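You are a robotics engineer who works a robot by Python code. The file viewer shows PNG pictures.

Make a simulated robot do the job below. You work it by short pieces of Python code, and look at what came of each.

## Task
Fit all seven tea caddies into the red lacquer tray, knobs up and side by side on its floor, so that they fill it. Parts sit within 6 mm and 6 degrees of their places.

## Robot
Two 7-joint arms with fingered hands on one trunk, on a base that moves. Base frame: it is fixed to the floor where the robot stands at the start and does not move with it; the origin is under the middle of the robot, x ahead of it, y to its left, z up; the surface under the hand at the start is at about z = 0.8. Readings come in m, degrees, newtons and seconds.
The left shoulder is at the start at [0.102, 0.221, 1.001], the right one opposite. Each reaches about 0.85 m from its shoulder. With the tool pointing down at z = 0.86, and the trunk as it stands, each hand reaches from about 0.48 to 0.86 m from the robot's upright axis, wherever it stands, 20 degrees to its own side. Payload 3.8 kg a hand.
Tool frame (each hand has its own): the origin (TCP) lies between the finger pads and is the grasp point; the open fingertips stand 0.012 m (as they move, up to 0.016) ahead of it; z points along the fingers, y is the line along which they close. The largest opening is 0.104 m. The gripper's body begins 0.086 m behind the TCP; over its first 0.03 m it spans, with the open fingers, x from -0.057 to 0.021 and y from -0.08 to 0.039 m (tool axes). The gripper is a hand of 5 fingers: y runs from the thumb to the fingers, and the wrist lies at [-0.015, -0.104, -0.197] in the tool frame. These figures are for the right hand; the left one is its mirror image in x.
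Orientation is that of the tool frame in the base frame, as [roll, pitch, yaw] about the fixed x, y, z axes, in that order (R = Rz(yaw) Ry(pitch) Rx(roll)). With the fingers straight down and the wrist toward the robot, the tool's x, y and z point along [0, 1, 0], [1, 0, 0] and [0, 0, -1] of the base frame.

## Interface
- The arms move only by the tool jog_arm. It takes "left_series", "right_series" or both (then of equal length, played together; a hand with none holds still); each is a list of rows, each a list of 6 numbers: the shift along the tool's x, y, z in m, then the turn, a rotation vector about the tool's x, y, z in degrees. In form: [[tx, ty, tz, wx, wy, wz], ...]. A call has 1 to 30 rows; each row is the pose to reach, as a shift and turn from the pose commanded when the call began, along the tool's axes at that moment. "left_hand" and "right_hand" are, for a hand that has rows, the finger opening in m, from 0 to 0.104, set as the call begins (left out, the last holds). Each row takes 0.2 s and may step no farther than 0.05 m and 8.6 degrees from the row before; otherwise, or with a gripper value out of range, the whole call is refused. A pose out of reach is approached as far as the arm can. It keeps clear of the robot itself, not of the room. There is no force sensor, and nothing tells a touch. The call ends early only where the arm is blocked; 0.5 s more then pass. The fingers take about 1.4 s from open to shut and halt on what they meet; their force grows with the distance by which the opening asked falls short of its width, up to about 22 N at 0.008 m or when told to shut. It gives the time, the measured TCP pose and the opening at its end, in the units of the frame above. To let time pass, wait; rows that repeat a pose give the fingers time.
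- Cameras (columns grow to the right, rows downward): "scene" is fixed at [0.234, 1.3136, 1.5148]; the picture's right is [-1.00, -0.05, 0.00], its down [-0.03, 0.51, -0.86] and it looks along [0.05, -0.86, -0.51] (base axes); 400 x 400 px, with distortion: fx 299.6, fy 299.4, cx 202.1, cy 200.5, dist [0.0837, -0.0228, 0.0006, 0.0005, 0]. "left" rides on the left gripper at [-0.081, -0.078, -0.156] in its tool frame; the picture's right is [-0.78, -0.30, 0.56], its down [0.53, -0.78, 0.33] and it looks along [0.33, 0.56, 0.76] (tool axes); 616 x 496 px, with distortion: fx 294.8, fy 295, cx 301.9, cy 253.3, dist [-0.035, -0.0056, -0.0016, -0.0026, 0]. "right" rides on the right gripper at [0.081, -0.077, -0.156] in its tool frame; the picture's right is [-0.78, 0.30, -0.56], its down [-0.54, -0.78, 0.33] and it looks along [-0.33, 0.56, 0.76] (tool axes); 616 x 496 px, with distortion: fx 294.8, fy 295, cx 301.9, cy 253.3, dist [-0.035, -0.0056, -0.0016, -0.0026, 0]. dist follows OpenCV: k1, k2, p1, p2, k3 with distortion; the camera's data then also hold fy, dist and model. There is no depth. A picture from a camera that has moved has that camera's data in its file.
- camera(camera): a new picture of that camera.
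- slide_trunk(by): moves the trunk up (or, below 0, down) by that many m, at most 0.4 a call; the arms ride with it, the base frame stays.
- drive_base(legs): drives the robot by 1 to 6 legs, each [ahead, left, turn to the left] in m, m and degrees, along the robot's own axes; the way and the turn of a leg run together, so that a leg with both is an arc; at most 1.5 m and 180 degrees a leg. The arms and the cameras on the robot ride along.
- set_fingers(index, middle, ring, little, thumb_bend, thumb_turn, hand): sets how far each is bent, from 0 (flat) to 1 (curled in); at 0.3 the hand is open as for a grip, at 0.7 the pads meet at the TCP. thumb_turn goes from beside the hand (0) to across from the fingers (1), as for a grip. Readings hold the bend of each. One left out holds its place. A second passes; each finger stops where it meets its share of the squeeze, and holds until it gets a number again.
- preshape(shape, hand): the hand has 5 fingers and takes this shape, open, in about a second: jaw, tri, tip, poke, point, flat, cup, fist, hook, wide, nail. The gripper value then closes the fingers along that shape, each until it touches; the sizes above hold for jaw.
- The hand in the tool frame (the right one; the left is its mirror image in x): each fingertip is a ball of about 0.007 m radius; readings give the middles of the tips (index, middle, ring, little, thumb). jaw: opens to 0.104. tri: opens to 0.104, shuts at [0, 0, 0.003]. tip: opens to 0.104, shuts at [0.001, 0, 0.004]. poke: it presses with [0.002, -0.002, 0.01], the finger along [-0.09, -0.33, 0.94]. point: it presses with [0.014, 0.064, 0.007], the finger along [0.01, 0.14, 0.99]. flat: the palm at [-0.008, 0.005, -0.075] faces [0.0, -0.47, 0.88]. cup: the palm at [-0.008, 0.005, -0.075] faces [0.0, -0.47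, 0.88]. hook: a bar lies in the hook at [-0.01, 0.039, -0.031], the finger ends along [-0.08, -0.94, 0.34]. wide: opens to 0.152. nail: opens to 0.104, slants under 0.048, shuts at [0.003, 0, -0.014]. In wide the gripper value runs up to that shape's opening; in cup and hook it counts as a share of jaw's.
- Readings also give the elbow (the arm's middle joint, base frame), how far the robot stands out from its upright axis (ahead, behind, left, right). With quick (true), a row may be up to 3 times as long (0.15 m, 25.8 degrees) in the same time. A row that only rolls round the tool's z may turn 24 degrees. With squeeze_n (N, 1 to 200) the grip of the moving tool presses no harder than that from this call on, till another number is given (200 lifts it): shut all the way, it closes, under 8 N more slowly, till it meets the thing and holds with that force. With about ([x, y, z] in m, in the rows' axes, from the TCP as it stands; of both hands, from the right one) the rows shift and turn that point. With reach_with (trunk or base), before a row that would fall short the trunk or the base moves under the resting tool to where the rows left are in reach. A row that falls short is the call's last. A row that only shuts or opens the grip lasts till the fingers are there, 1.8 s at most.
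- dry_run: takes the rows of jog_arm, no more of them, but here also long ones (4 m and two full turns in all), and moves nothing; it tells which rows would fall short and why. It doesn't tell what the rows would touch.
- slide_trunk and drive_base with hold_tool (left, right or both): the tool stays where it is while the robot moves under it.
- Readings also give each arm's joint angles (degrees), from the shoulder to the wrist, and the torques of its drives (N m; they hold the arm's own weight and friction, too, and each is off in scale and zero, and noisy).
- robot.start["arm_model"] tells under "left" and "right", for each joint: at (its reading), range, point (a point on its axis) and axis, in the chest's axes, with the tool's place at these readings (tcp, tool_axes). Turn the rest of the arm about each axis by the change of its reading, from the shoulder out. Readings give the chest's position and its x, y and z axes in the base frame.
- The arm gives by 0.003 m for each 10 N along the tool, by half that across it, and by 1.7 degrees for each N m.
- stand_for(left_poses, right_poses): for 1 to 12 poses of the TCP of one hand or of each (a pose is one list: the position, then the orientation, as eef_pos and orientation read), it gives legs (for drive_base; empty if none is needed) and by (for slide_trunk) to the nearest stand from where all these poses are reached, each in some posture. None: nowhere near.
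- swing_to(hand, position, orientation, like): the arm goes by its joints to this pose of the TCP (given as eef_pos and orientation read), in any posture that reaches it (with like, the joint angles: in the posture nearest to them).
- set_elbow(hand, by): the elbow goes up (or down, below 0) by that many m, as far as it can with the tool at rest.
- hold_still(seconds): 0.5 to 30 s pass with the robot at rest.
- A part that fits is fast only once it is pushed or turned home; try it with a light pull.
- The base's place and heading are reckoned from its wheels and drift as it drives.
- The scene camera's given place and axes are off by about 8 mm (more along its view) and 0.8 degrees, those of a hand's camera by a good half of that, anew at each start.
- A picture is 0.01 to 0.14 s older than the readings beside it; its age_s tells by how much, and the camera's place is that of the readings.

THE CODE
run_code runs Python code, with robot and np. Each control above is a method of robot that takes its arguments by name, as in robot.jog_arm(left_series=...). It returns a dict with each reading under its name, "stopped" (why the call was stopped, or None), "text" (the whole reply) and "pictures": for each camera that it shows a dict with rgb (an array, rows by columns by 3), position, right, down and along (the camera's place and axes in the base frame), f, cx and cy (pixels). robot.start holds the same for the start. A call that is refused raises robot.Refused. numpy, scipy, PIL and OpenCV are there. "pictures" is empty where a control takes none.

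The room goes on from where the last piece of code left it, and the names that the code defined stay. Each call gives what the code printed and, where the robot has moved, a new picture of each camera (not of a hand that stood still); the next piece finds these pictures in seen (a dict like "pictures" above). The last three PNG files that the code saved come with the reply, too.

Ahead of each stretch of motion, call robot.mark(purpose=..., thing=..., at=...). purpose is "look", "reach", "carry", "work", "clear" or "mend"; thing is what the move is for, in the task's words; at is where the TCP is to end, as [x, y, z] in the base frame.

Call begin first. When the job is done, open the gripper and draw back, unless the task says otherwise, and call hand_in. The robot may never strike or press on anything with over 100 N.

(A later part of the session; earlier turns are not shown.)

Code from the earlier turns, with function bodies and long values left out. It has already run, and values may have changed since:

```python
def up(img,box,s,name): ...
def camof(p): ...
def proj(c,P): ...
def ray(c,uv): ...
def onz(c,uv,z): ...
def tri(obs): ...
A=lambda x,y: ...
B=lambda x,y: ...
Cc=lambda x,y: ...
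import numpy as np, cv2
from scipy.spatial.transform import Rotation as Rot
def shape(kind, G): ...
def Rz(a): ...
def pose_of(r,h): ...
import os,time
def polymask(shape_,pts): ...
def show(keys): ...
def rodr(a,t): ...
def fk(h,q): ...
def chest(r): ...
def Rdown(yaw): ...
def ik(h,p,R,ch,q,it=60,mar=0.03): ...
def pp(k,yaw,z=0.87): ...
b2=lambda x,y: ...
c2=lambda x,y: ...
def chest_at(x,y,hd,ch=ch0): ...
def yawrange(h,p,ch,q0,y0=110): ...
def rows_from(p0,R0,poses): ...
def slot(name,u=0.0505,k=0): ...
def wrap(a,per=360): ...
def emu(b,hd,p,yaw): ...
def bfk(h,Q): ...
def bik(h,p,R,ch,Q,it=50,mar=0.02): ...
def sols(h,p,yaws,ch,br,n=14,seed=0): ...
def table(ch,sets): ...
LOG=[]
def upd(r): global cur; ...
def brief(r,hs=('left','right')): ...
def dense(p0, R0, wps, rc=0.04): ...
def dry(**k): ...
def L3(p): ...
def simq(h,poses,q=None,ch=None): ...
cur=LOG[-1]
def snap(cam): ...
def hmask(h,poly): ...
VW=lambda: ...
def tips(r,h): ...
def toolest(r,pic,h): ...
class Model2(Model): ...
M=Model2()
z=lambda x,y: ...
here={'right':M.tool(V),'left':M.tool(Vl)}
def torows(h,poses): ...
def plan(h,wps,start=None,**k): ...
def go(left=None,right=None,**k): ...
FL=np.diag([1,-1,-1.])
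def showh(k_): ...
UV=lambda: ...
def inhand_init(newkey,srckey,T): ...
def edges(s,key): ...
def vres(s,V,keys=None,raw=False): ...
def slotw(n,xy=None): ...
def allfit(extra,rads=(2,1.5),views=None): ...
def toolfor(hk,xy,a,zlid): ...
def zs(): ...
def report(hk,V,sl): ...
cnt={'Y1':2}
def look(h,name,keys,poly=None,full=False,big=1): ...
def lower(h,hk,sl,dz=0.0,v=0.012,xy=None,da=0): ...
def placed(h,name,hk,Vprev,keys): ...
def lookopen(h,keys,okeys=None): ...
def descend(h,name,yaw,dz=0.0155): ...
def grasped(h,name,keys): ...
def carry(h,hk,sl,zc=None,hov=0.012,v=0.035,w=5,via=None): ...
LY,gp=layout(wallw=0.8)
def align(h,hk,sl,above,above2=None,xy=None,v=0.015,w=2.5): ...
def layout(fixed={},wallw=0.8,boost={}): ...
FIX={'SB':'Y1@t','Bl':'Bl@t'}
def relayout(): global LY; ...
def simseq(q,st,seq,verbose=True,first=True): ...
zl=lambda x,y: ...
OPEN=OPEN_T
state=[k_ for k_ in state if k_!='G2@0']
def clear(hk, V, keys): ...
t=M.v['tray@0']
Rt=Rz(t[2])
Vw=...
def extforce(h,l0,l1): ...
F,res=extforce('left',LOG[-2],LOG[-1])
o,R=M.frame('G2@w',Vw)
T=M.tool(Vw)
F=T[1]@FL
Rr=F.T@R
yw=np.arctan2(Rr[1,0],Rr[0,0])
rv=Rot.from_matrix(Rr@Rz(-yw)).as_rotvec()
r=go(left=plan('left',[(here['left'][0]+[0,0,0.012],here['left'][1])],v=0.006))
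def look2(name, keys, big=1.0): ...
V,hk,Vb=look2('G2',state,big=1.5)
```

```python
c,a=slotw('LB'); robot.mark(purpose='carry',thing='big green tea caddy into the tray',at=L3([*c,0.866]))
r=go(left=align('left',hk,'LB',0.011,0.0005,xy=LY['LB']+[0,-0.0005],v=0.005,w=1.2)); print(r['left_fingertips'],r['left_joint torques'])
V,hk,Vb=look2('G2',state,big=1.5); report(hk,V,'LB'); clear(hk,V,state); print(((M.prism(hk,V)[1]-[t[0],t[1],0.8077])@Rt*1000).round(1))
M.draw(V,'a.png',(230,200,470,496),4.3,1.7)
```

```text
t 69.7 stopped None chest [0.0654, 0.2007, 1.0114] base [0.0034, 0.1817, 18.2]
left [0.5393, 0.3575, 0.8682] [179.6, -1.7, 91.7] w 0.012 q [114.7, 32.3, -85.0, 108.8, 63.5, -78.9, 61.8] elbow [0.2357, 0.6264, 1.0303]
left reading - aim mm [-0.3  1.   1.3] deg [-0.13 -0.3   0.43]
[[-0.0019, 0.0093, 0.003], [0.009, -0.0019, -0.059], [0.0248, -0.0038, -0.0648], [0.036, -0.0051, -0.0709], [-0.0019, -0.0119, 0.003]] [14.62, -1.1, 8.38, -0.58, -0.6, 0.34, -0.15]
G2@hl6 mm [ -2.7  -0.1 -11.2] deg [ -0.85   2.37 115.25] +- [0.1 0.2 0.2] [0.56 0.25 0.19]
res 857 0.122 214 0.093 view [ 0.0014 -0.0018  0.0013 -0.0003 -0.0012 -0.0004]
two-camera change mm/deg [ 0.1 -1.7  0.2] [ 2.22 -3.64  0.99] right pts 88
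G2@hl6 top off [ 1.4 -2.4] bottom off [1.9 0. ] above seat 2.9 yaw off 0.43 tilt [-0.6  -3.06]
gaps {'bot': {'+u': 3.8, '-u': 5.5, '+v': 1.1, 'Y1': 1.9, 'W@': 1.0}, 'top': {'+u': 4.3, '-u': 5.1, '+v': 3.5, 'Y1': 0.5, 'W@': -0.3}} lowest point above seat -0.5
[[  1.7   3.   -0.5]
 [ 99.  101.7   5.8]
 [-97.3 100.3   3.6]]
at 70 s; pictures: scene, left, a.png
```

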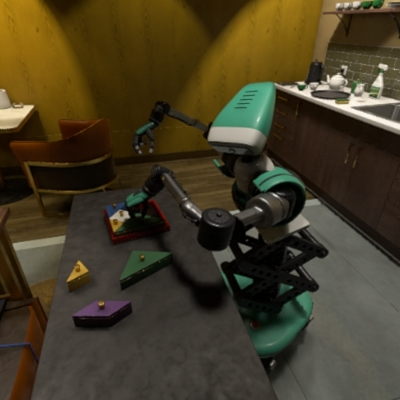

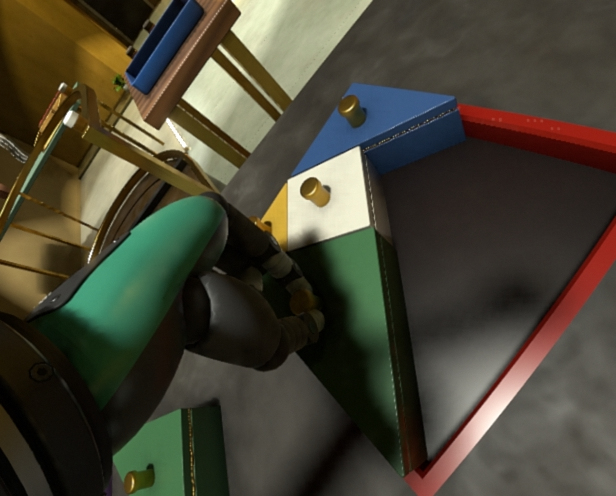

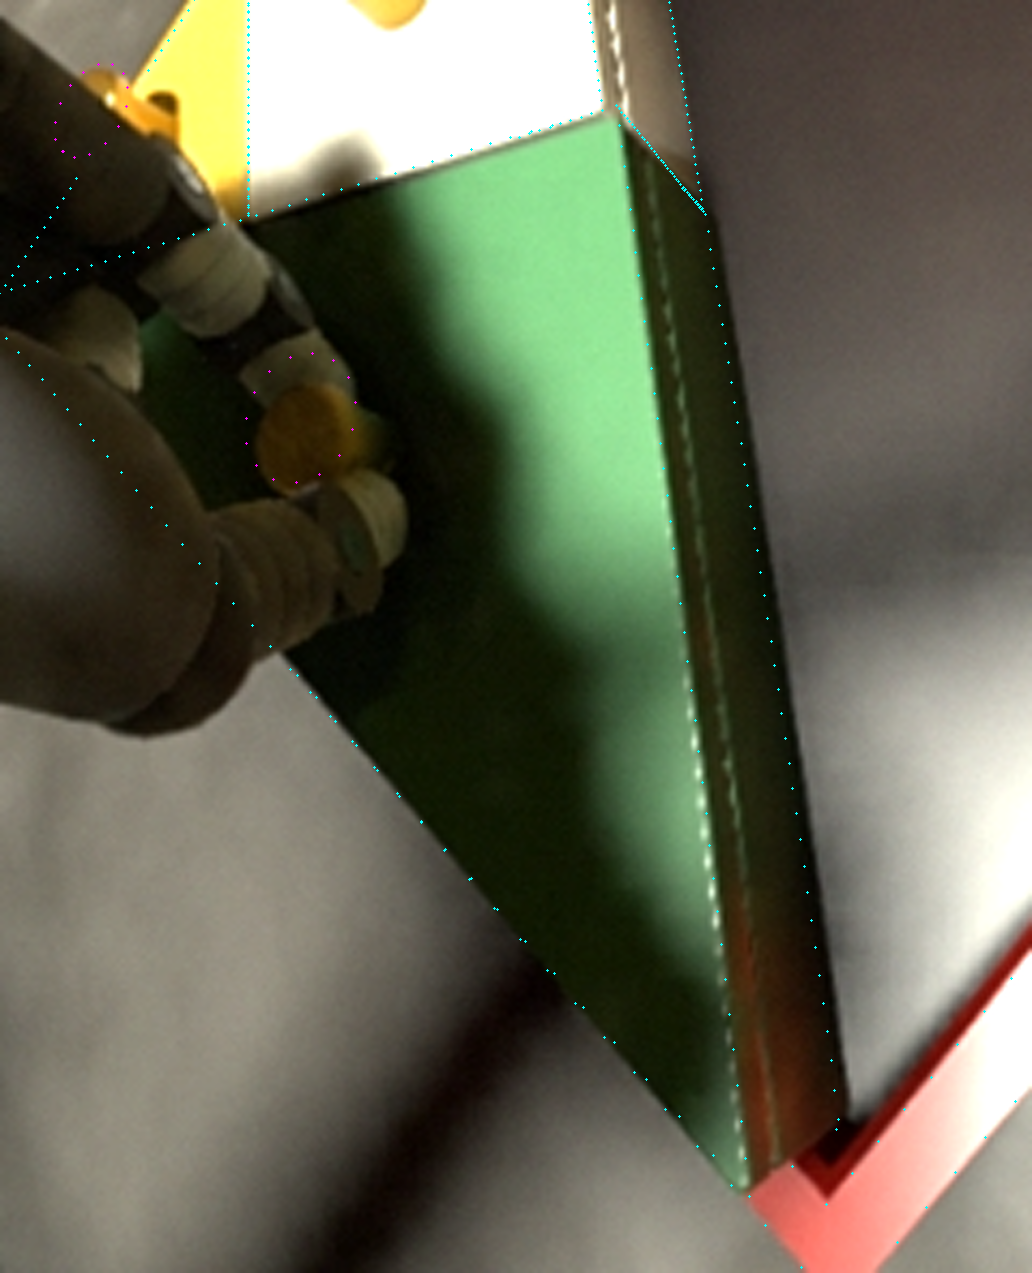

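```python
from scipy.spatial import cKDTree
_m3=Model3.measure
def measure4(s,V,rad=3,keys=None,step=3):
    _m3(s,V,rad,keys,step)
    c=s.cam(V); sol=s.solids(V); U=[];Tg=[];Id=[]
    for ki,key in enumerate(V['keys']+['tray']):
        X=s.verts(V,key)
        for i,j,w in s.edges(key):
            f=np.linspace(0,1,max(3,int(np.linalg.norm(X[i]-X[j])/0.0015))); P=X[i]+f[:,None]*(X[j]-X[i]); Q=(P-c['t'])@c['R'].T
            ok=(Q[:,2]>0.03)&(np.hypot(Q[:,0],Q[:,1])<1.5*Q[:,2])
            if not ok.any(): continue
            P=P[ok]; P=P[~s.hidden(sol,P,c['t'])]
            if not len(P): continue
            uv=proj(c,P); tg=proj(c,P+1e-4*(X[j]-X[i]))-uv; U.append(uv); Tg.append(tg/np.linalg.norm(tg,axis=1,keepdims=True)); Id+=[ki*10000+i*100+j]*len(P)
    if not U: return
    U=np.vstack(U);Tg=np.vstack(Tg);Id=np.array(Id); tr=cKDTree(U)
    for ki,key in enumerate(V['keys']+['tray']):
        if keys and key not in keys: continue
        O=V['obs'].get(key)
        if O is None or not len(O): continue
        keep=np.ones(len(O),bool)
        for m,nb in enumerate(tr.query_ball_point(O[:,3:5],3.2)):
            if O[m,0]==O[m,1] or not nb: continue
            nb=np.array(nb); me=ki*10000+int(O[m,0])*100+int(O[m,1])
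            if np.any((Id[nb]!=me)&(np.abs(Tg[nb]@O[m,5:7])<0.5)): keep[m]=False
        V['obs'][key]=O[keep]
Model3.measure=measure4
M.v[hk]=M.v['G2@hl5'].copy(); M.pr[hk]=(M.v[hk].copy(),np.array([.001,.001,.0006,.05,.05,.1]))
M.fit([hk,'view%d'%V['i']],[V],rads=(2.5,2,1.5)); showh(hk); report(hk,V,'LB'); clear(hk,V,state); print(((M.prism(hk,V)[1]-[t[0],t[1],0.8077])@Rt*1000).round(1))
here['left']=M.tool(V)
M.draw(V,'a.png',(230,200,470,496),4.3,1.7)
```

```text
G2@hl6 mm [ -1.8   0.  -13.8] deg [  0.8    1.95 115.81] +- [0.1 0.2 0.4] [0.62 0.26 0.22]
G2@hl6 top off [ 0.2 -0.7] bottom off [-0.1 -0.8] above seat 0.1 yaw off -0.02 tilt [0.34 0.09]
gaps {'bot': {'+u': 5.5, '-u': 3.8, '+v': 2.5, 'Y1': 2.5, 'W@': 2.1}, 'top': {'+u': 5.2, '-u': 4.1, '+v': 2.5, 'Y1': 2.4, 'W@': 1.9}} lowest point above seat -0.5
[[ -0.9   2.1   0.2]
 [ 97.3 100.2  -0.5]
 [-99.  100.3   0.6]]
at 70 s; pictures: a.png
```

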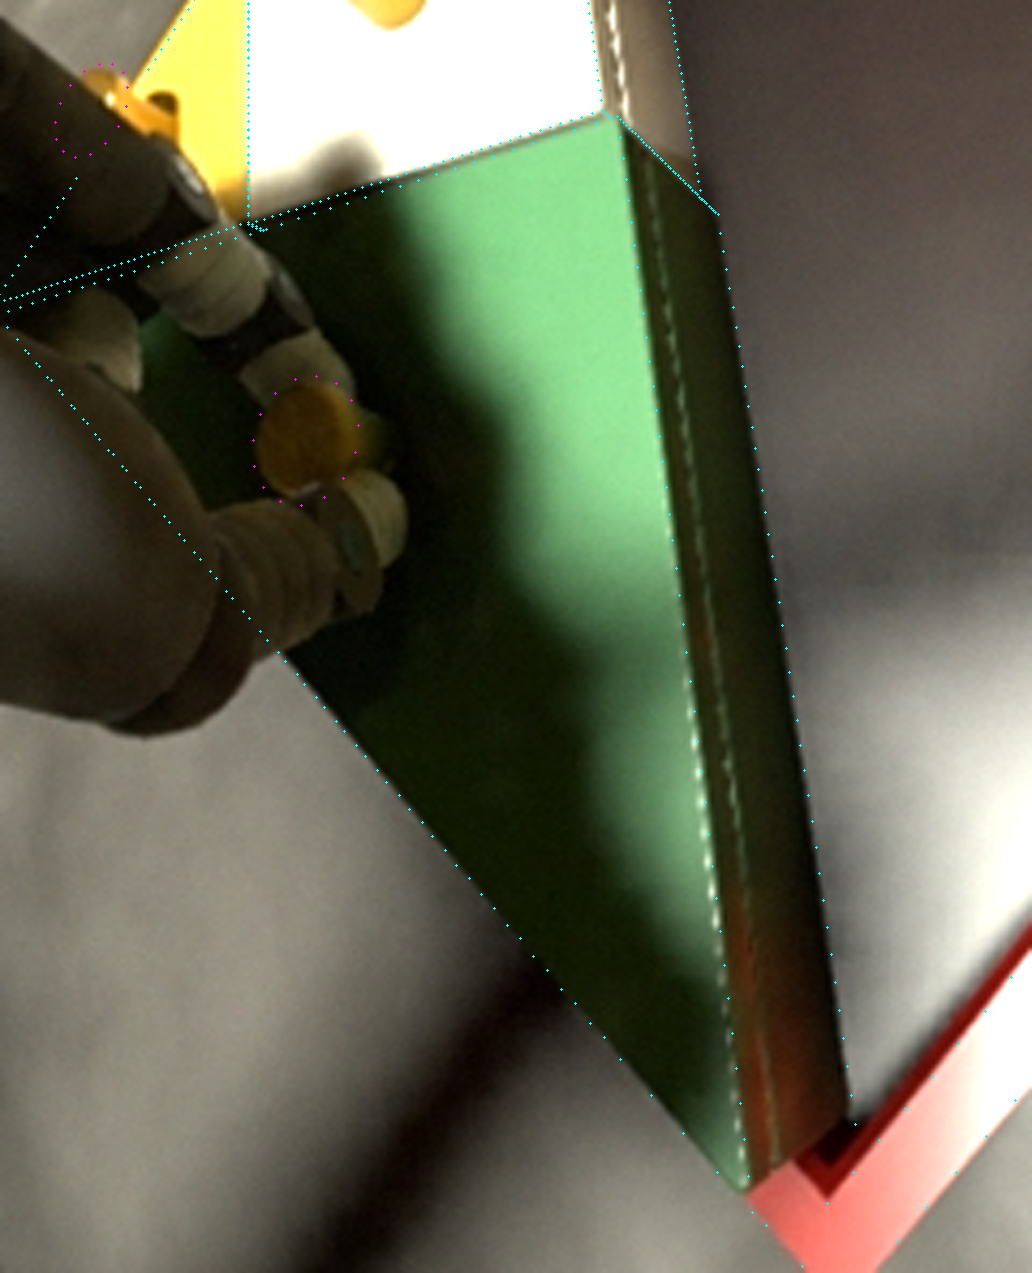

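```python
robot.mark(purpose='clear',thing='big green tea caddy',at=L3(here['left'][0]+[0,0,0.05]))
r=go(left=[here['left']],left_hand=0.034)
def placed(h,name,hk,Vprev,keys):
    o,R=M.frame(hk,Vprev); nk=name+'@t'; M.add(nk,[o[0],o[1],np.arctan2(R[1,0],R[0,0])],[.01,.01,.2])
    r,p=snap(h); V=M.addview(p,h,keys+[nk],r,mask=hmask(h,OPEN),base='base1'); vk='view%d'%V['i']
    M.fit([vk],[V],rads=(4,3),keys=keys+['tray'])
    M.fit([vk,nk],[V],rads=(3,2,1.5)); here[h]=M.tool(V); return V
V=placed('left','G2',hk,V,state); state=state+['G2@t']; report('G2@t',V,'LB'); FIX['LB']='G2@t'
M.draw(V,'b.png',(130,50,616,496),2.5,1.5)
k=M.v['G1@0']; p0=here['left'][0]
ps=plan('left',[([p0[0],p0[1],0.92],Rdown(88),0.03),([k[0],k[1],0.92],Rdown(28),0.02),([k[0],k[1],0.90],Rdown(28))],v=0.045,w=7.5)
d=dry(left=ps); o,_=simq('left',ps); print(len(ps),o[-1],min(x[2][2] for x in o))
if 'every row' in d['text']:
    robot.mark(purpose='reach',thing='second big green tea caddy',at=L3([k[0],k[1],0.861]))
    r=go(left=ps)
    V=lookopen('left',state)
    _,pr_=snap('right'); VR=M.addview(pr_,'right',state,cur,mask=hmask('right',OPEN),base='base1'); M.fit(['view%d'%VR['i']],[VR],rads=(4,3,2))
    M.draw(V,'a.png',(130,0,616,496),2.5,1.5,extra=[M.tips(V)])
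```

```text
t 71.4 stopped None chest [0.0654, 0.2007, 1.0114] base [0.0034, 0.1818, 18.2]
left [0.5375, 0.357, 0.8679] [179.6, -1.7, 91.7] w 0.0352 q [114.6, 32.3, -85.0, 109.0, 63.5, -78.9, 61.8] elbow [0.2357, 0.6264, 1.0303]
left reading - aim mm [-2.8  0.2  1.2] deg [-0.03  0.13  0.14]
G2@t top off [ 0.3 -0.6] bottom off [ 0.3 -0.6] above seat 0.0 yaw off 0.02 tilt [0. 0.]
every row is in reach
left fingertips at the last pose, as now bent (base frame): [[0.487, 0.547, 0.897], [0.483, 0.577, 0.949], [0.496, 0.587, 0.957], [0.505, 0.593, 0.963], [0.465, 0.591, 0.898]]
14 (True, array([105.,  58., -68.,  88., 115., -83., -48.]), array([0.131, 0.699, 0.996])) 0.996
t 74.5 stopped None chest [0.0639, 0.2013, 1.0143] base [0.0034, 0.1818, 18.2]
left [0.4756, 0.5678, 0.9031] [-179.7, 0.3, 27.8] w 0.0352 q [103.7, 57.4, -66.6, 87.9, 114.3, -84.5, -47.4] elbow [0.132, 0.6979, 0.9962]
left reading - aim mm [-2.9  0.1  3.1] deg [ 0.12  0.41 -0.2 ]
view [-0.0011 -0.0008  0.0022 -0.      0.0005 -0.0006]
at 75 s; pictures: scene, left, b.png, a.png
```

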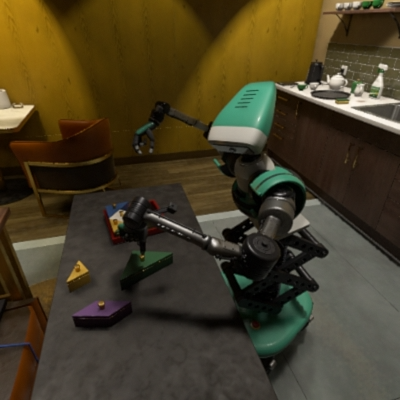

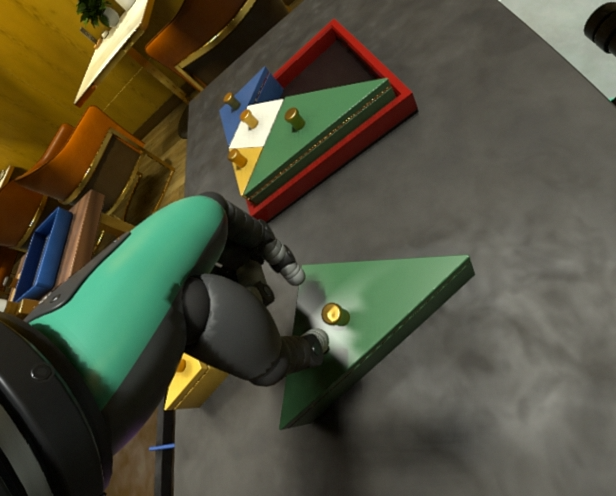

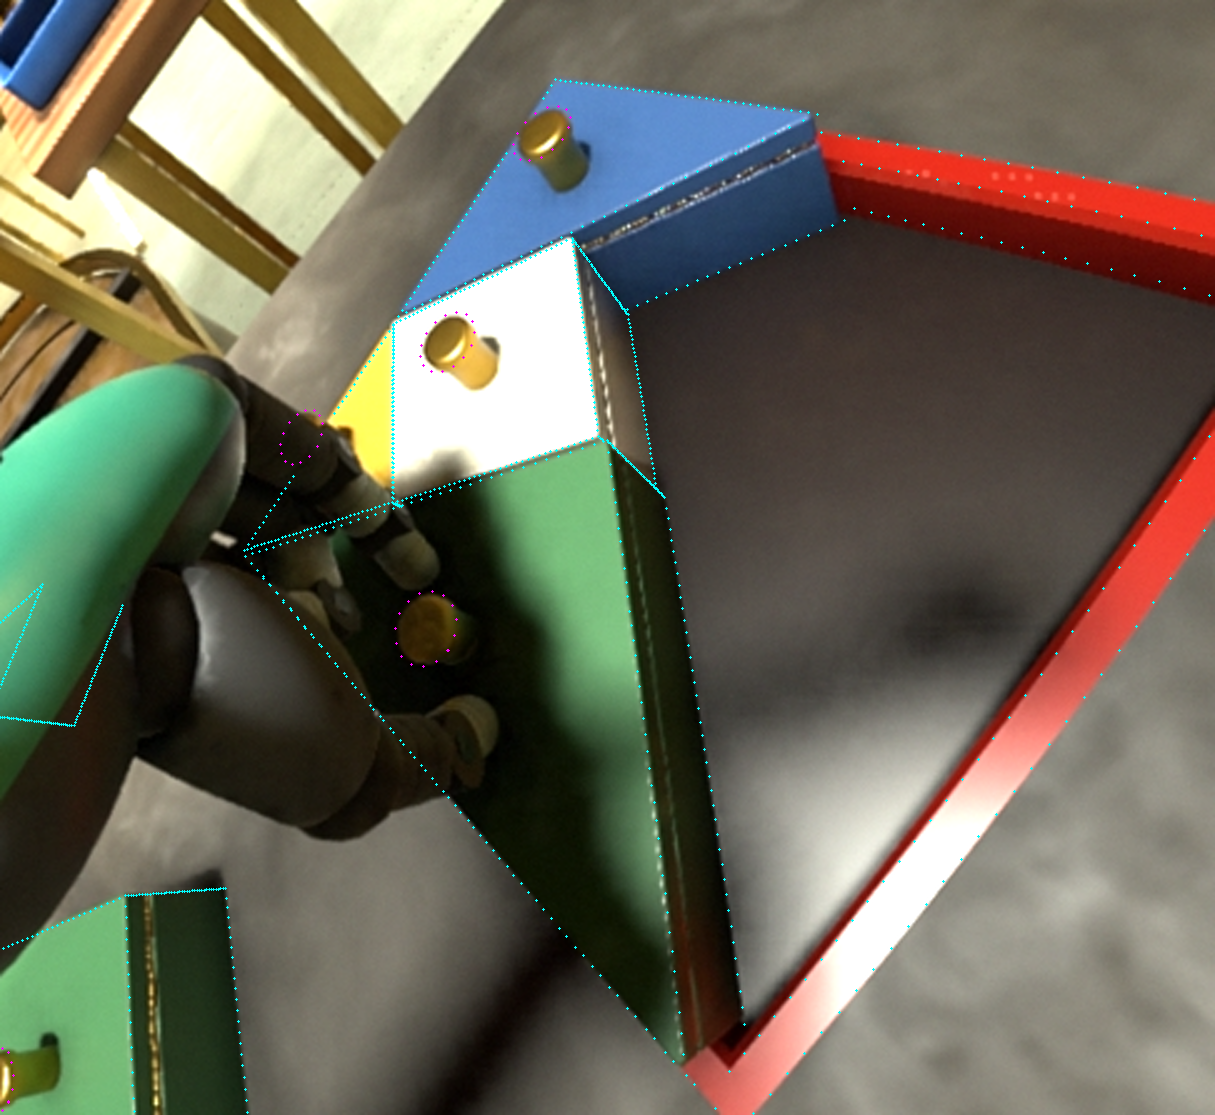

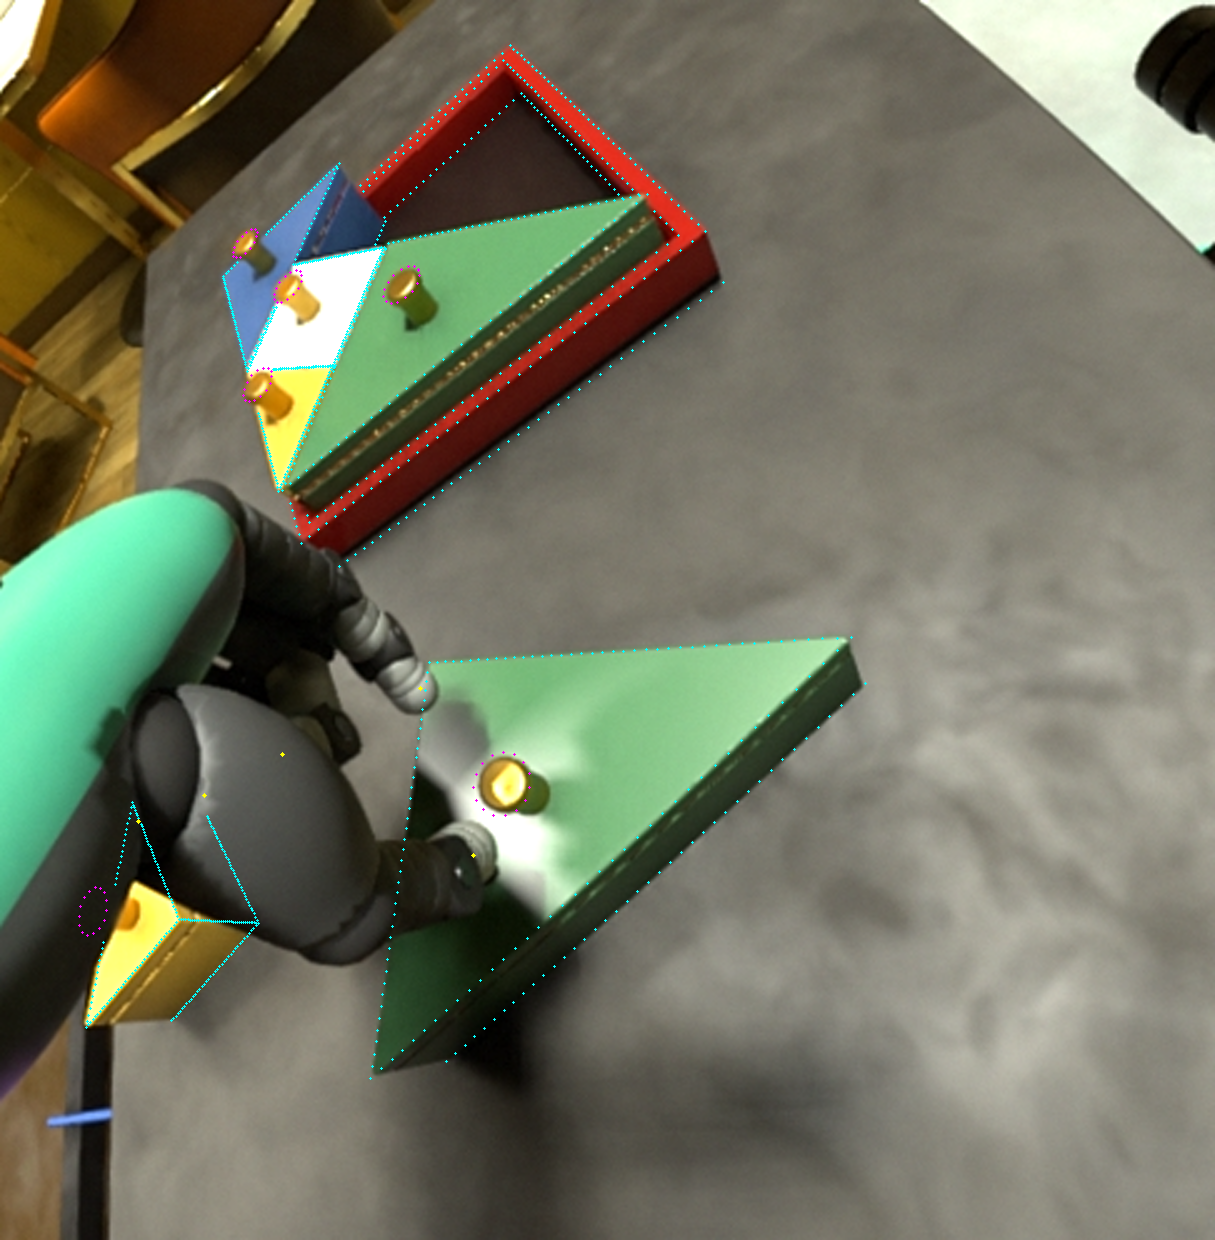

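```python
aim={'left':ps[-1]}
def rebase(h,V,w=0.5):
    m=M.tool(V); a=aim[h]; print('measured - aim mm',((m[0]-a[0])*1000).round(1),'deg',np.degrees(Rot.from_matrix(m[1]@a[1].T).as_rotvec()).round(2))
    here[h]=(a[0]+w*(m[0]-a[0]),Rot.from_rotvec(w*Rot.from_matrix(m[1]@a[1].T).as_rotvec()).as_matrix()@a[1])
_go=go
def go(left=None,right=None,**k):
    r=_go(left,right,**k)
    if left: aim['left']=left[-1]
    return r
for V_ in M.views:
    if V_['i'] in(3,4,9,11): V_['use']=False
t0=time.time(); allfit([],rads=(2,1.5)); print(time.time()-t0,len(UV()))
show(['zT','H','floor','tin','rim','rimH','knob','mount_left','tray@0','G1@0']); relayout()
rebase('left',V)
r=go(left=descend('left','G1',28,dz=0.016))
V=lookopen('left',state); rebase('left',V); T=M.tool(V)
kh=(T[1]@FL).T@(M.frame('G1@0')[0]-T[0]); print('knob in hand frame mm',(kh*1000).round(1))
M.draw(V,'a.png',(200,180,440,440),4,1.5,extra=[M.tips(V)])
```

```text
58.97582125663757 19
zT [0.7992] +- [0.0006]
H [0.0456] +- [0.0001]
floor [0.0081] +- [0.0001]
tin [0.2056] +- [0.0001]
rim [0.008] +- [0.]
rimH [0.0301] +- [0.0002]
knob [0.0083 0.0192] +- [0.0001 0.0002]
mount_left [ 0.0063 -0.0012  0.0075  0.0001  0.0009  0.0008] +- [0.0008 0.0007 0.0009 0.0005 0.0005 0.0005]
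tray@0 [0.5712 0.2956 0.4777] +- [0.0007 0.0007 0.0014]
G1@0 [ 0.4779  0.5676 -2.3875] +- [0.0008 0.0007 0.0015]
from nominal {'Pa': [-2.3, -1.0], 'Bl': [1.3, 1.0], 'SA': [-0.4, 0.6], 'W': [1.7, 2.6], 'SB': [0.6, 1.2], 'LA': [-1.5, 1.4], 'LB': [-0.5, 1.3]}
{'Pa-wall': 2.4, 'Pa-wall#1': 2.6, 'Bl-wall': 2.4, 'Bl-Pa': 2.4, 'SA-Pa': 3.1, 'SA-Bl': 3.2, 'W-wall': 2.1, 'W-Bl': 1.9, 'SB-wall': 2.7, 'SB-wall#12': 3.4, 'SB-Bl': 3.8, 'SB-W': -0.3, 'LA-wall': 3.3, 'LA-wall#16': 1.9, 'LA-Pa': 2.8, 'LA-SA': 3.1, 'LB-wall#22': 2.1, 'LB-SA': 3.2, 'LB-W': 2.1, 'LB-SB': 2.6, 'LB-LA': 2.4}
measured - aim mm [-1.5  0.8  2.5] deg [ 0.01  0.36 -0.33]
t 75.7 stopped None chest [0.066, 0.2013, 1.0105] base [0.0034, 0.1817, 18.2]
left [0.4757, 0.5681, 0.8603] [-179.7, 0.2, 28.0] w 0.0352 q [101.6, 59.3, -70.1, 90.0, 114.2, -79.5, -49.7] elbow [0.122, 0.7008, 0.9863]
left reading - aim mm [-2.2  0.5 -0.5] deg [ 0.17  0.32 -0.  ]
view [-0.0002  0.0008 -0.0005 -0.0012  0.0005  0.0007]
measured - aim mm [-0.7  1.1  0. ] deg [ 0.04  0.35 -0.21]
knob in hand frame mm [  0.2  -1.3 -16. ]
at 76 s; pictures: scene, left, a.png
```

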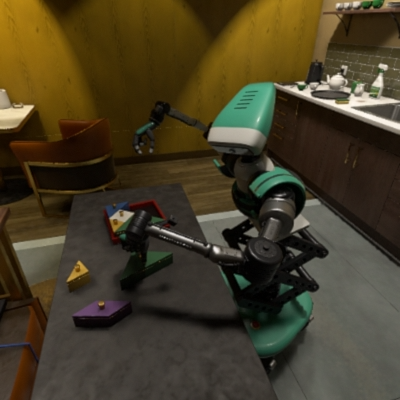

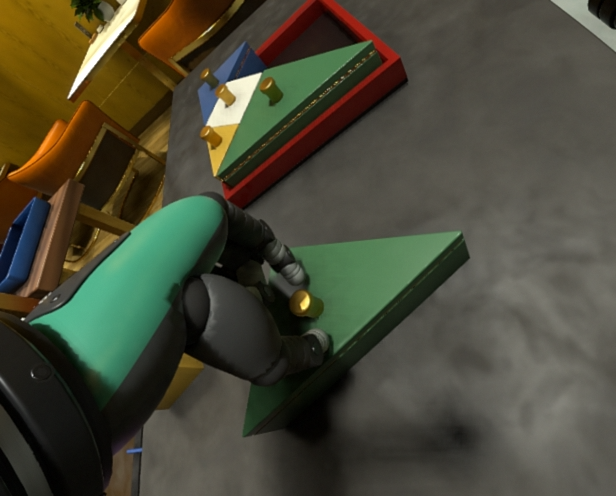

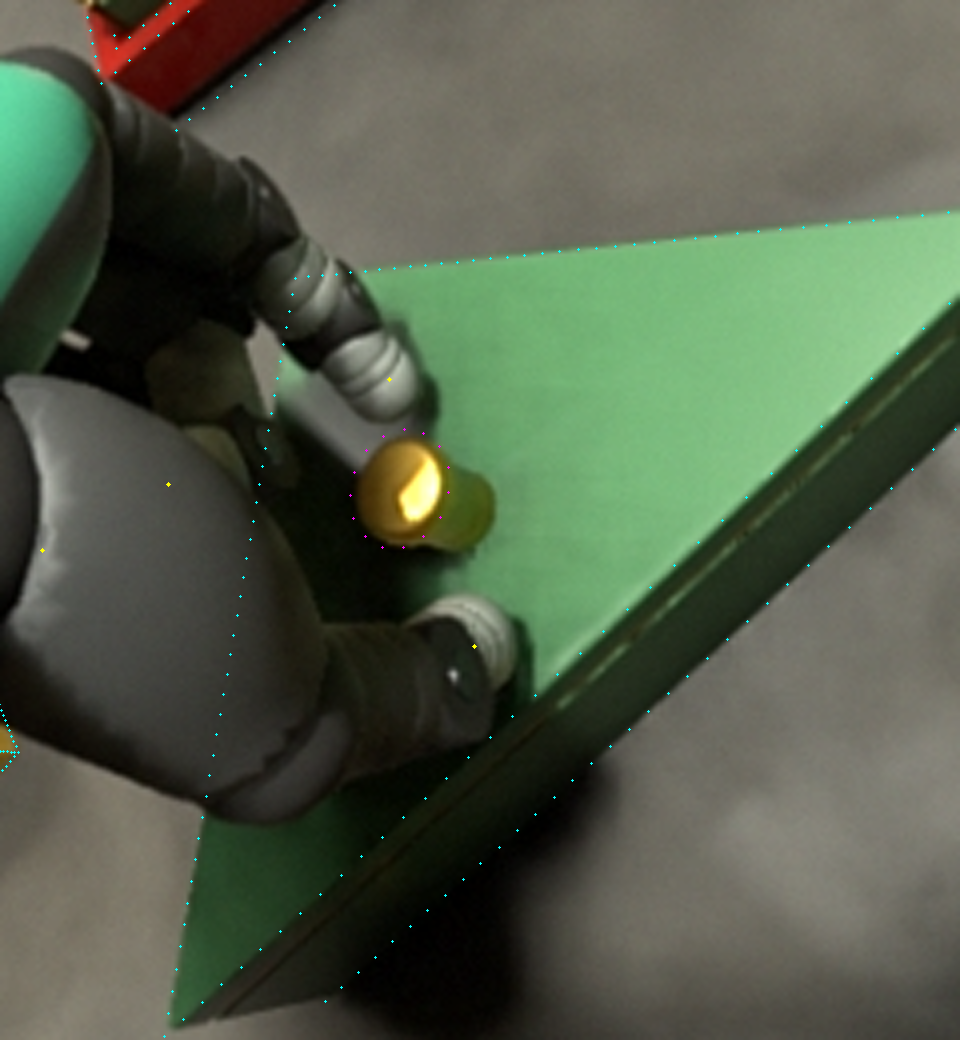

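```python
r=go(left=[here['left']],left_hand=0.0,squeeze_n=16); print(r['left_fingertips'],r['left_bend'])
state=[k_ for k_ in state if k_!='G1@0']
V,hk=grasped('left','G1',state)
M.draw(V,'b.png',(200,180,500,460),3,1.5,extra=[M.tips(V)])
_look=look
def look(h,name,keys,**k):
    V,hk=_look(h,name,keys,**k); rebase(h,V); return V,hk
ok=abs(M.v[hk][0])<0.004 and 0.008<r['left_gripper_width']<0.016
ps,at=carry('left',hk,'LA',zc=0.948,hov=0.011,v=0.035,w=6); d=dry(left=ps); print(len(ps)); o,_=simq('left',ps); print(o[-1],min(x[2][2] for x in o))
if ok and 'every row' in d['text']:
    robot.mark(purpose='carry',thing='second big green tea caddy into the tray',at=L3(at))
    r=go(left=ps); print(r['left_fingertips'])
    V,hk=look('left','G1',state,big=2); report(hk,V,'LA'); clear(hk,V,state)
    M.draw(V,'a.png',(130,50,616,496),2.5,1.5,extra=[M.tips(V)])
```

```text
t 77.8 stopped None chest [0.0662, 0.2015, 1.0105] base [0.0034, 0.1818, 18.2]
left [0.4772, 0.5677, 0.8609] [-179.8, 0.4, 27.9] w 0.011 q [101.5, 59.3, -70.1, 90.1, 114.2, -79.5, -49.7] elbow [0.122, 0.7008, 0.9863]
left reading - aim mm [-0.3 -0.4  0.1] deg [-0.03  0.27  0.01]
[[-0.001, 0.012, 0.0043], [0.0084, -0.003, -0.0531], [0.0246, -0.007, -0.0615], [0.0358, -0.008, -0.0673], [0.0003, -0.0109, 0.0032]] [0.66, 0.97, 0.99, 1.0, 0.67, 1.0]
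G1@hl0 mm [ -0.8  -1.4 -15.1] deg [   0.19   -0.1  -164.58] +- [0.2 0.2 0.3] [0.15 0.32 0.13]
turned 0.1
every row is in reach
left fingertips at the last pose, as now bent (base frame): [[0.521, 0.268, 0.921], [0.504, 0.274, 0.978], [0.496, 0.289, 0.985], [0.493, 0.299, 0.991], [0.498, 0.264, 0.922]]
21
(True, array([127.,  17., -86., 106.,  72., -90.,  83.]), array([0.276, 0.562, 1.087])) 0.985
t 82.6 stopped None chest [0.0664, 0.2014, 1.0102] base [0.0034, 0.1817, 18.2]
left [0.5093, 0.268, 0.9249] [179.9, 0.0, 102.1] w 0.0104 q [126.5, 16.7, -85.2, 105.4, 71.7, -90.4, 82.5] elbow [0.2768, 0.5594, 1.0859]
left reading - aim mm [1.  2.  0.4] deg [0.08 0.11 0.15]
[[-0.0022, 0.0118, 0.0045], [0.0078, -0.0024, -0.0592], [0.0245, -0.0042, -0.0669], [0.0364, -0.0059, -0.0706], [-0.0028, -0.0096, 0.0029]]
G1@hl1 mm [ -3.3  -1.4 -14.3] deg [   2.47    0.33 -160.56] +- [0.2 0.1 0.2] [0.14 0.27 0.13]
res 442 0.047 183 0.046 view [-0.0005  0.      0.0003 -0.0005 -0.0016  0.0001]
measured - aim mm [1.4 0.4 0.8] deg [ 0.08  0.07 -0.03]
G1@hl1 top off [ 0.7 -2.6] bottom off [-1.1 -2.4] above seat 58.1 yaw off 3.98 tilt [ 2.35 -0.29]
gaps {'bot': {'-u': -6.0, '-v': 1.6, 'W@': 6.1, 'G2': 1.9}, 'top': {'-u': -4.1, '-v': 1.4, 'W@': 4.5, 'G2': 0.7}} lowest point above seat 55.5
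at 83 s; pictures: scene, left, b.png, a.png
```

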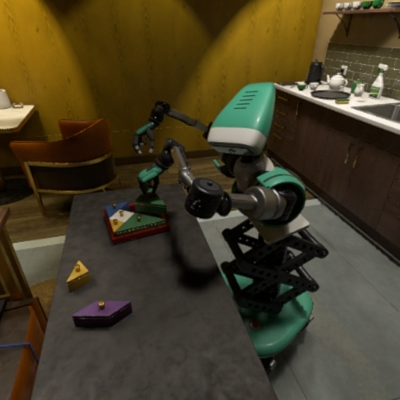

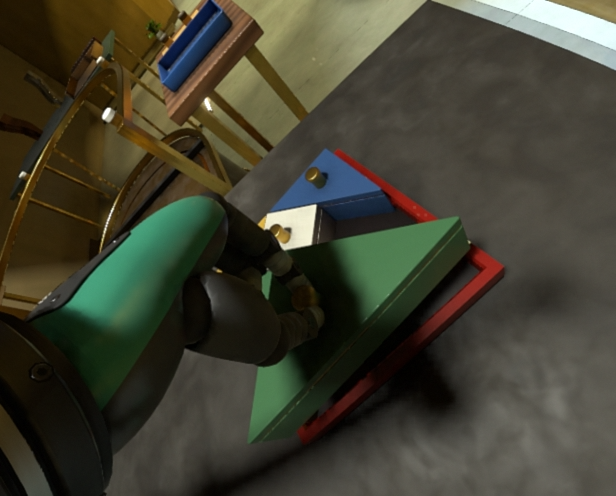

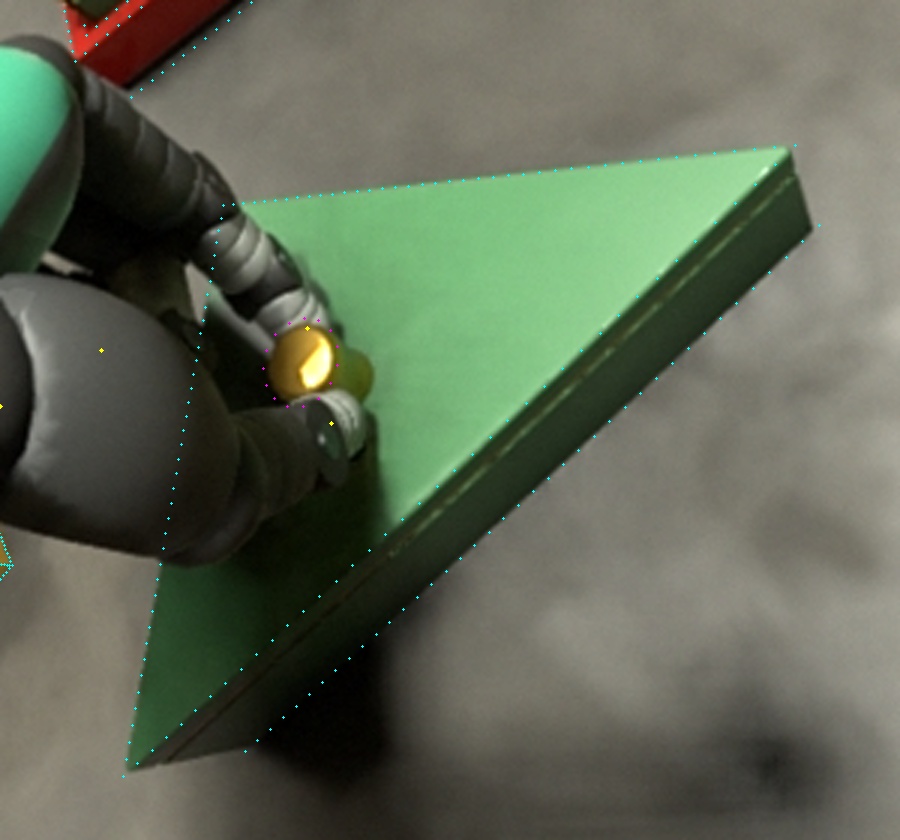

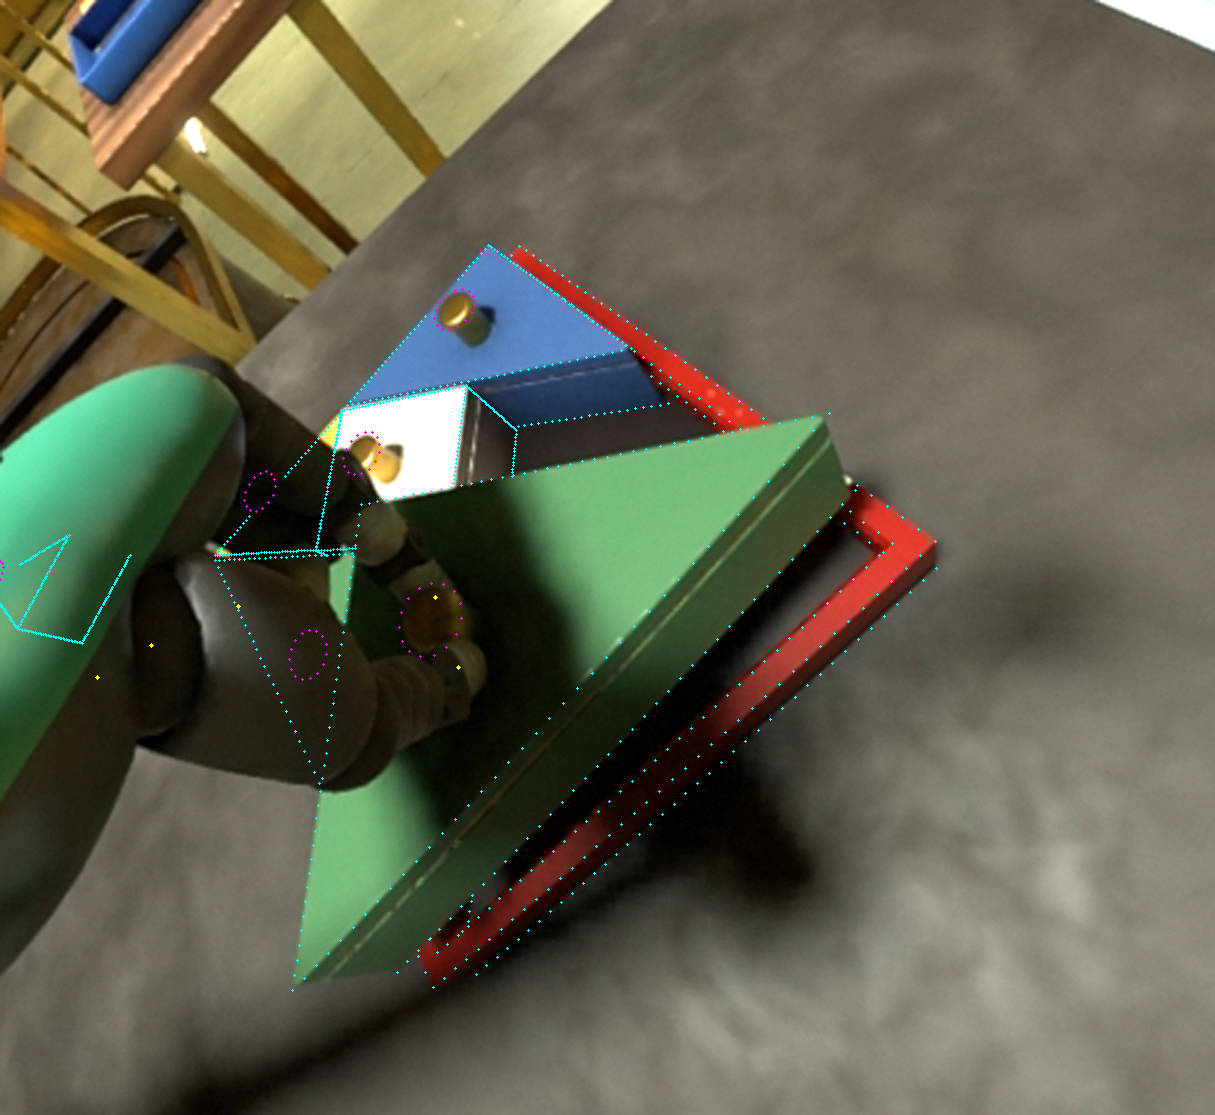

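```python
xyE=LY['LA']+[0.0006,-0.002]
r=go(left=align('left',hk,'LA',0.052,0.027,xy=xyE,v=0.013,w=2.2)); print(r['left_fingertips'],r['left_joint torques'])
V,hk=look('left','G1',state); report(hk,V,'LA'); clear(hk,V,state)
M.draw(V,'a.png',(130,50,616,496),2.5,1.5,extra=[M.tips(V)])
```

```text
t 84.2 stopped None chest [0.0663, 0.2014, 1.0102] base [0.0034, 0.1818, 18.2]
left [0.5091, 0.2661, 0.8952] [177.7, -0.2, 98.1] w 0.0103 q [123.4, 18.6, -87.6, 109.9, 66.1, -86.4, 82.3] elbow [0.2747, 0.5694, 1.0686]
left reading - aim mm [ 0.1 -0.8  1.1] deg [-0.15  0.15  0.16]
[[-0.0022, 0.0118, 0.0045], [0.0078, -0.0024, -0.0592], [0.0245, -0.0042, -0.0669], [0.0364, -0.0059, -0.0706], [-0.0023, -0.0095, 0.0021]] [13.98, 0.61, 8.36, -1.36, -0.88, 0.25, -0.04]
G1@hl2 mm [ -2.7  -1.4 -14.2] deg [   3.02   -0.18 -162.83] +- [0.2 0.1 0.3] [0.13 0.32 0.14]
res 466 0.044 172 0.031 view [-0.0001  0.0008 -0.0003 -0.0011 -0.0009 -0.0001]
measured - aim mm [ 0.1 -0.9  0.3] deg [-0.2   0.11 -0.  ]
G1@hl2 top off [ 0.4 -2.3] bottom off [-0.  -1.9] above seat 27.4 yaw off -2.26 tilt [ 0.54 -0.54]
gaps {'bot': {'-u': -2.0, '+v': 4.0, '-v': 5.5, 'W@': 7.9, 'G2': 0.2}, 'top': {'-u': -1.6, '+v': 4.4, '-v': 5.1, 'W@': 7.8, 'G2': 0.2}} lowest point above seat 26.8
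at 84 s; pictures: scene, left, a.png
```

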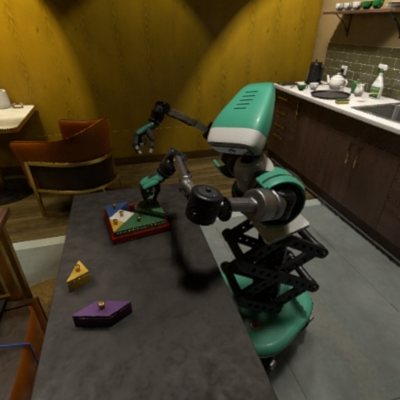

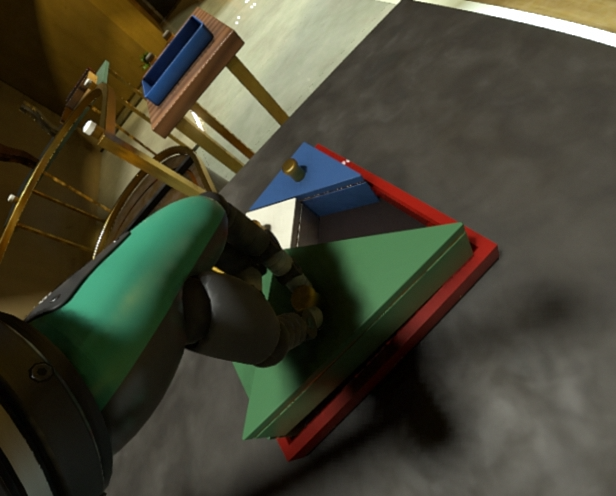

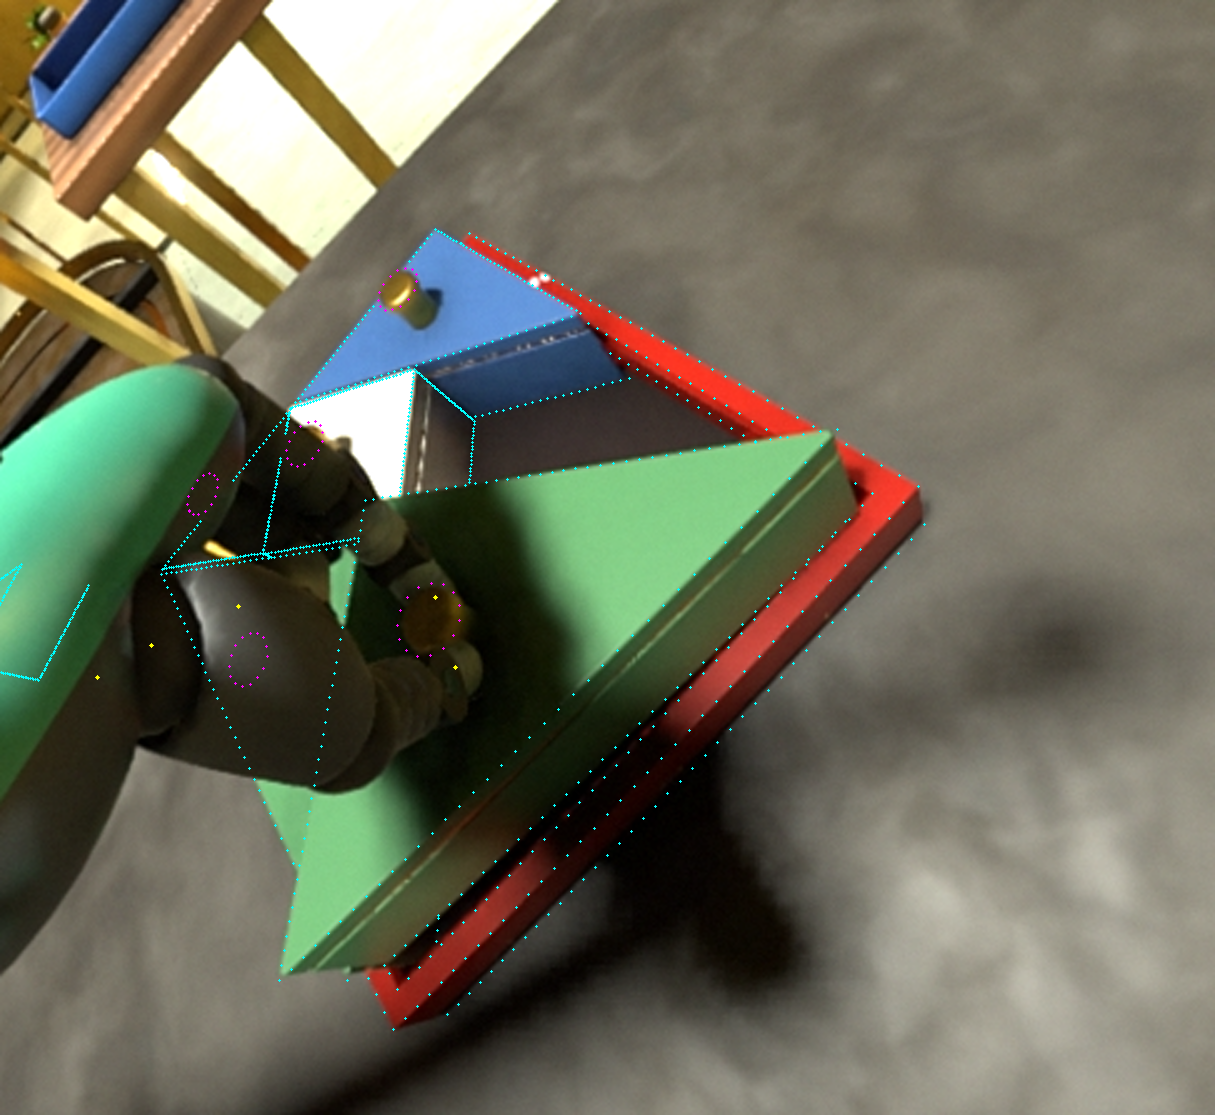

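```python
r=go(left=align('left',hk,'LA',0.0255,xy=xyE+[0.0003,0],v=0.004,w=0.8)); print(r['left_fingertips'],r['left_joint torques'])
V,hk=look('left','G1',state); report(hk,V,'LA'); clear(hk,V,state)
```

```text
t 85.5 stopped None chest [0.0642, 0.2012, 1.0159] base [0.0033, 0.1817, 18.2]
left [0.5077, 0.2663, 0.891] [177.1, 0.3, 100.3] w 0.0103 q [122.6, 18.4, -88.5, 110.3, 64.5, -86.8, 85.3] elbow [0.2761, 0.5705, 1.0699]
left reading - aim mm [-1.4 -0.2 -1.5] deg [-0.14  0.1   0.11]
[[-0.0022, 0.0118, 0.0045], [0.0078, -0.0024, -0.0592], [0.0245, -0.0042, -0.0669], [0.0364, -0.0059, -0.0706], [-0.0023, -0.0095, 0.0021]] [14.68, -0.12, 8.12, -1.77, -0.9, 0.04, -0.09]
G1@hl3 mm [ -2.7  -1.4 -14.2] deg [   3.12   -0.58 -162.89] +- [0.2 0.1 0.3] [0.14 0.31 0.14]
res 521 0.071 195 0.052 view [-0.0007 -0.0006  0.0005 -0.0005 -0.0005  0.0007]
measured - aim mm [-0.8  0.3 -0.6] deg [-0.18  0.02 -0.01]
G1@hl3 top off [ 0.3 -1.4] bottom off [ 0.2 -1.2] above seat 24.9 yaw off -0.07 tilt [ 0.08 -0.26]
gaps {'bot': {'-u': 2.0, '+v': 4.4, '-v': 4.9, 'W@': 5.3, 'G2': 3.0}, 'top': {'-u': 2.1, '+v': 4.6, '-v': 4.7, 'W@': 5.4, 'G2': 3.1}} lowest point above seat 24.5
at 85 s; pictures: scene
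```

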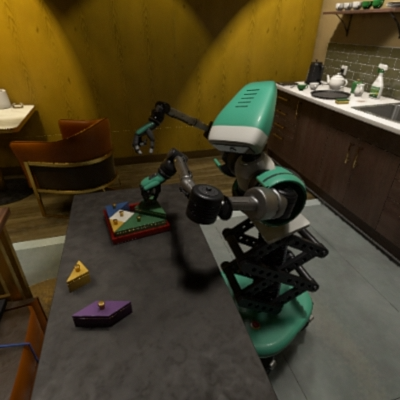

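```python
r=go(left=align('left',hk,'LA',0.0235,0.004,xy=LY['LA']+[0.0011,-0.0018],v=0.006,w=1)); print(r['left_fingertips'],r['left_joint torques'])
V,hk=look('left','G1',state); report(hk,V,'LA'); clear(hk,V,state)
M.draw(V,'a.png',(130,50,616,496),2.5,1.5,extra=[M.tips(V)])
```

```text
t 86.9 stopped None chest [0.0643, 0.2012, 1.0158] base [0.0034, 0.1818, 18.2]
left [0.5089, 0.2676, 0.872] [176.7, 0.8, 100.3] w 0.0103 q [120.6, 19.1, -90.2, 111.8, 61.4, -85.5, 87.0] elbow [0.2729, 0.5732, 1.0607]
left reading - aim mm [-0.2  0.8  1. ] deg [-0.19 -0.21  0.05]
[[-0.0022, 0.0118, 0.0045], [0.0078, -0.0024, -0.0592], [0.0245, -0.0042, -0.0669], [0.0364, -0.0059, -0.0706], [-0.0023, -0.0095, 0.0021]] [13.74, 0.36, 8.51, -1.04, -0.9, 0.02, -0.01]
G1@hl4 mm [ -3.   -1.4 -13.7] deg [   3.33   -1.44 -162.38] +- [0.2 0.2 0.4] [0.31 0.61 0.25]
res 491 0.039 123 0.036 view [-0.0005 -0.      0.0002 -0.0006 -0.0002 -0.0007]
measured - aim mm [0.6 1.5 0.4] deg [-0.17 -0.29 -0.14]
G1@hl4 top off [ 2.1 -1.1] bottom off [ 2.3 -0.7] above seat 4.9 yaw off 0.39 tilt [-0.23 -0.6 ]
gaps {'bot': {'-u': 3.5, '+v': 4.2, '-v': 5.2, 'W@': 3.1, 'G2': 1.0}, 'top': {'-u': 3.3, '+v': 4.6, '-v': 4.7, 'W@': 3.6, 'G2': 1.5}} lowest point above seat 3.7
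at 87 s; pictures: scene, left, a.png
```

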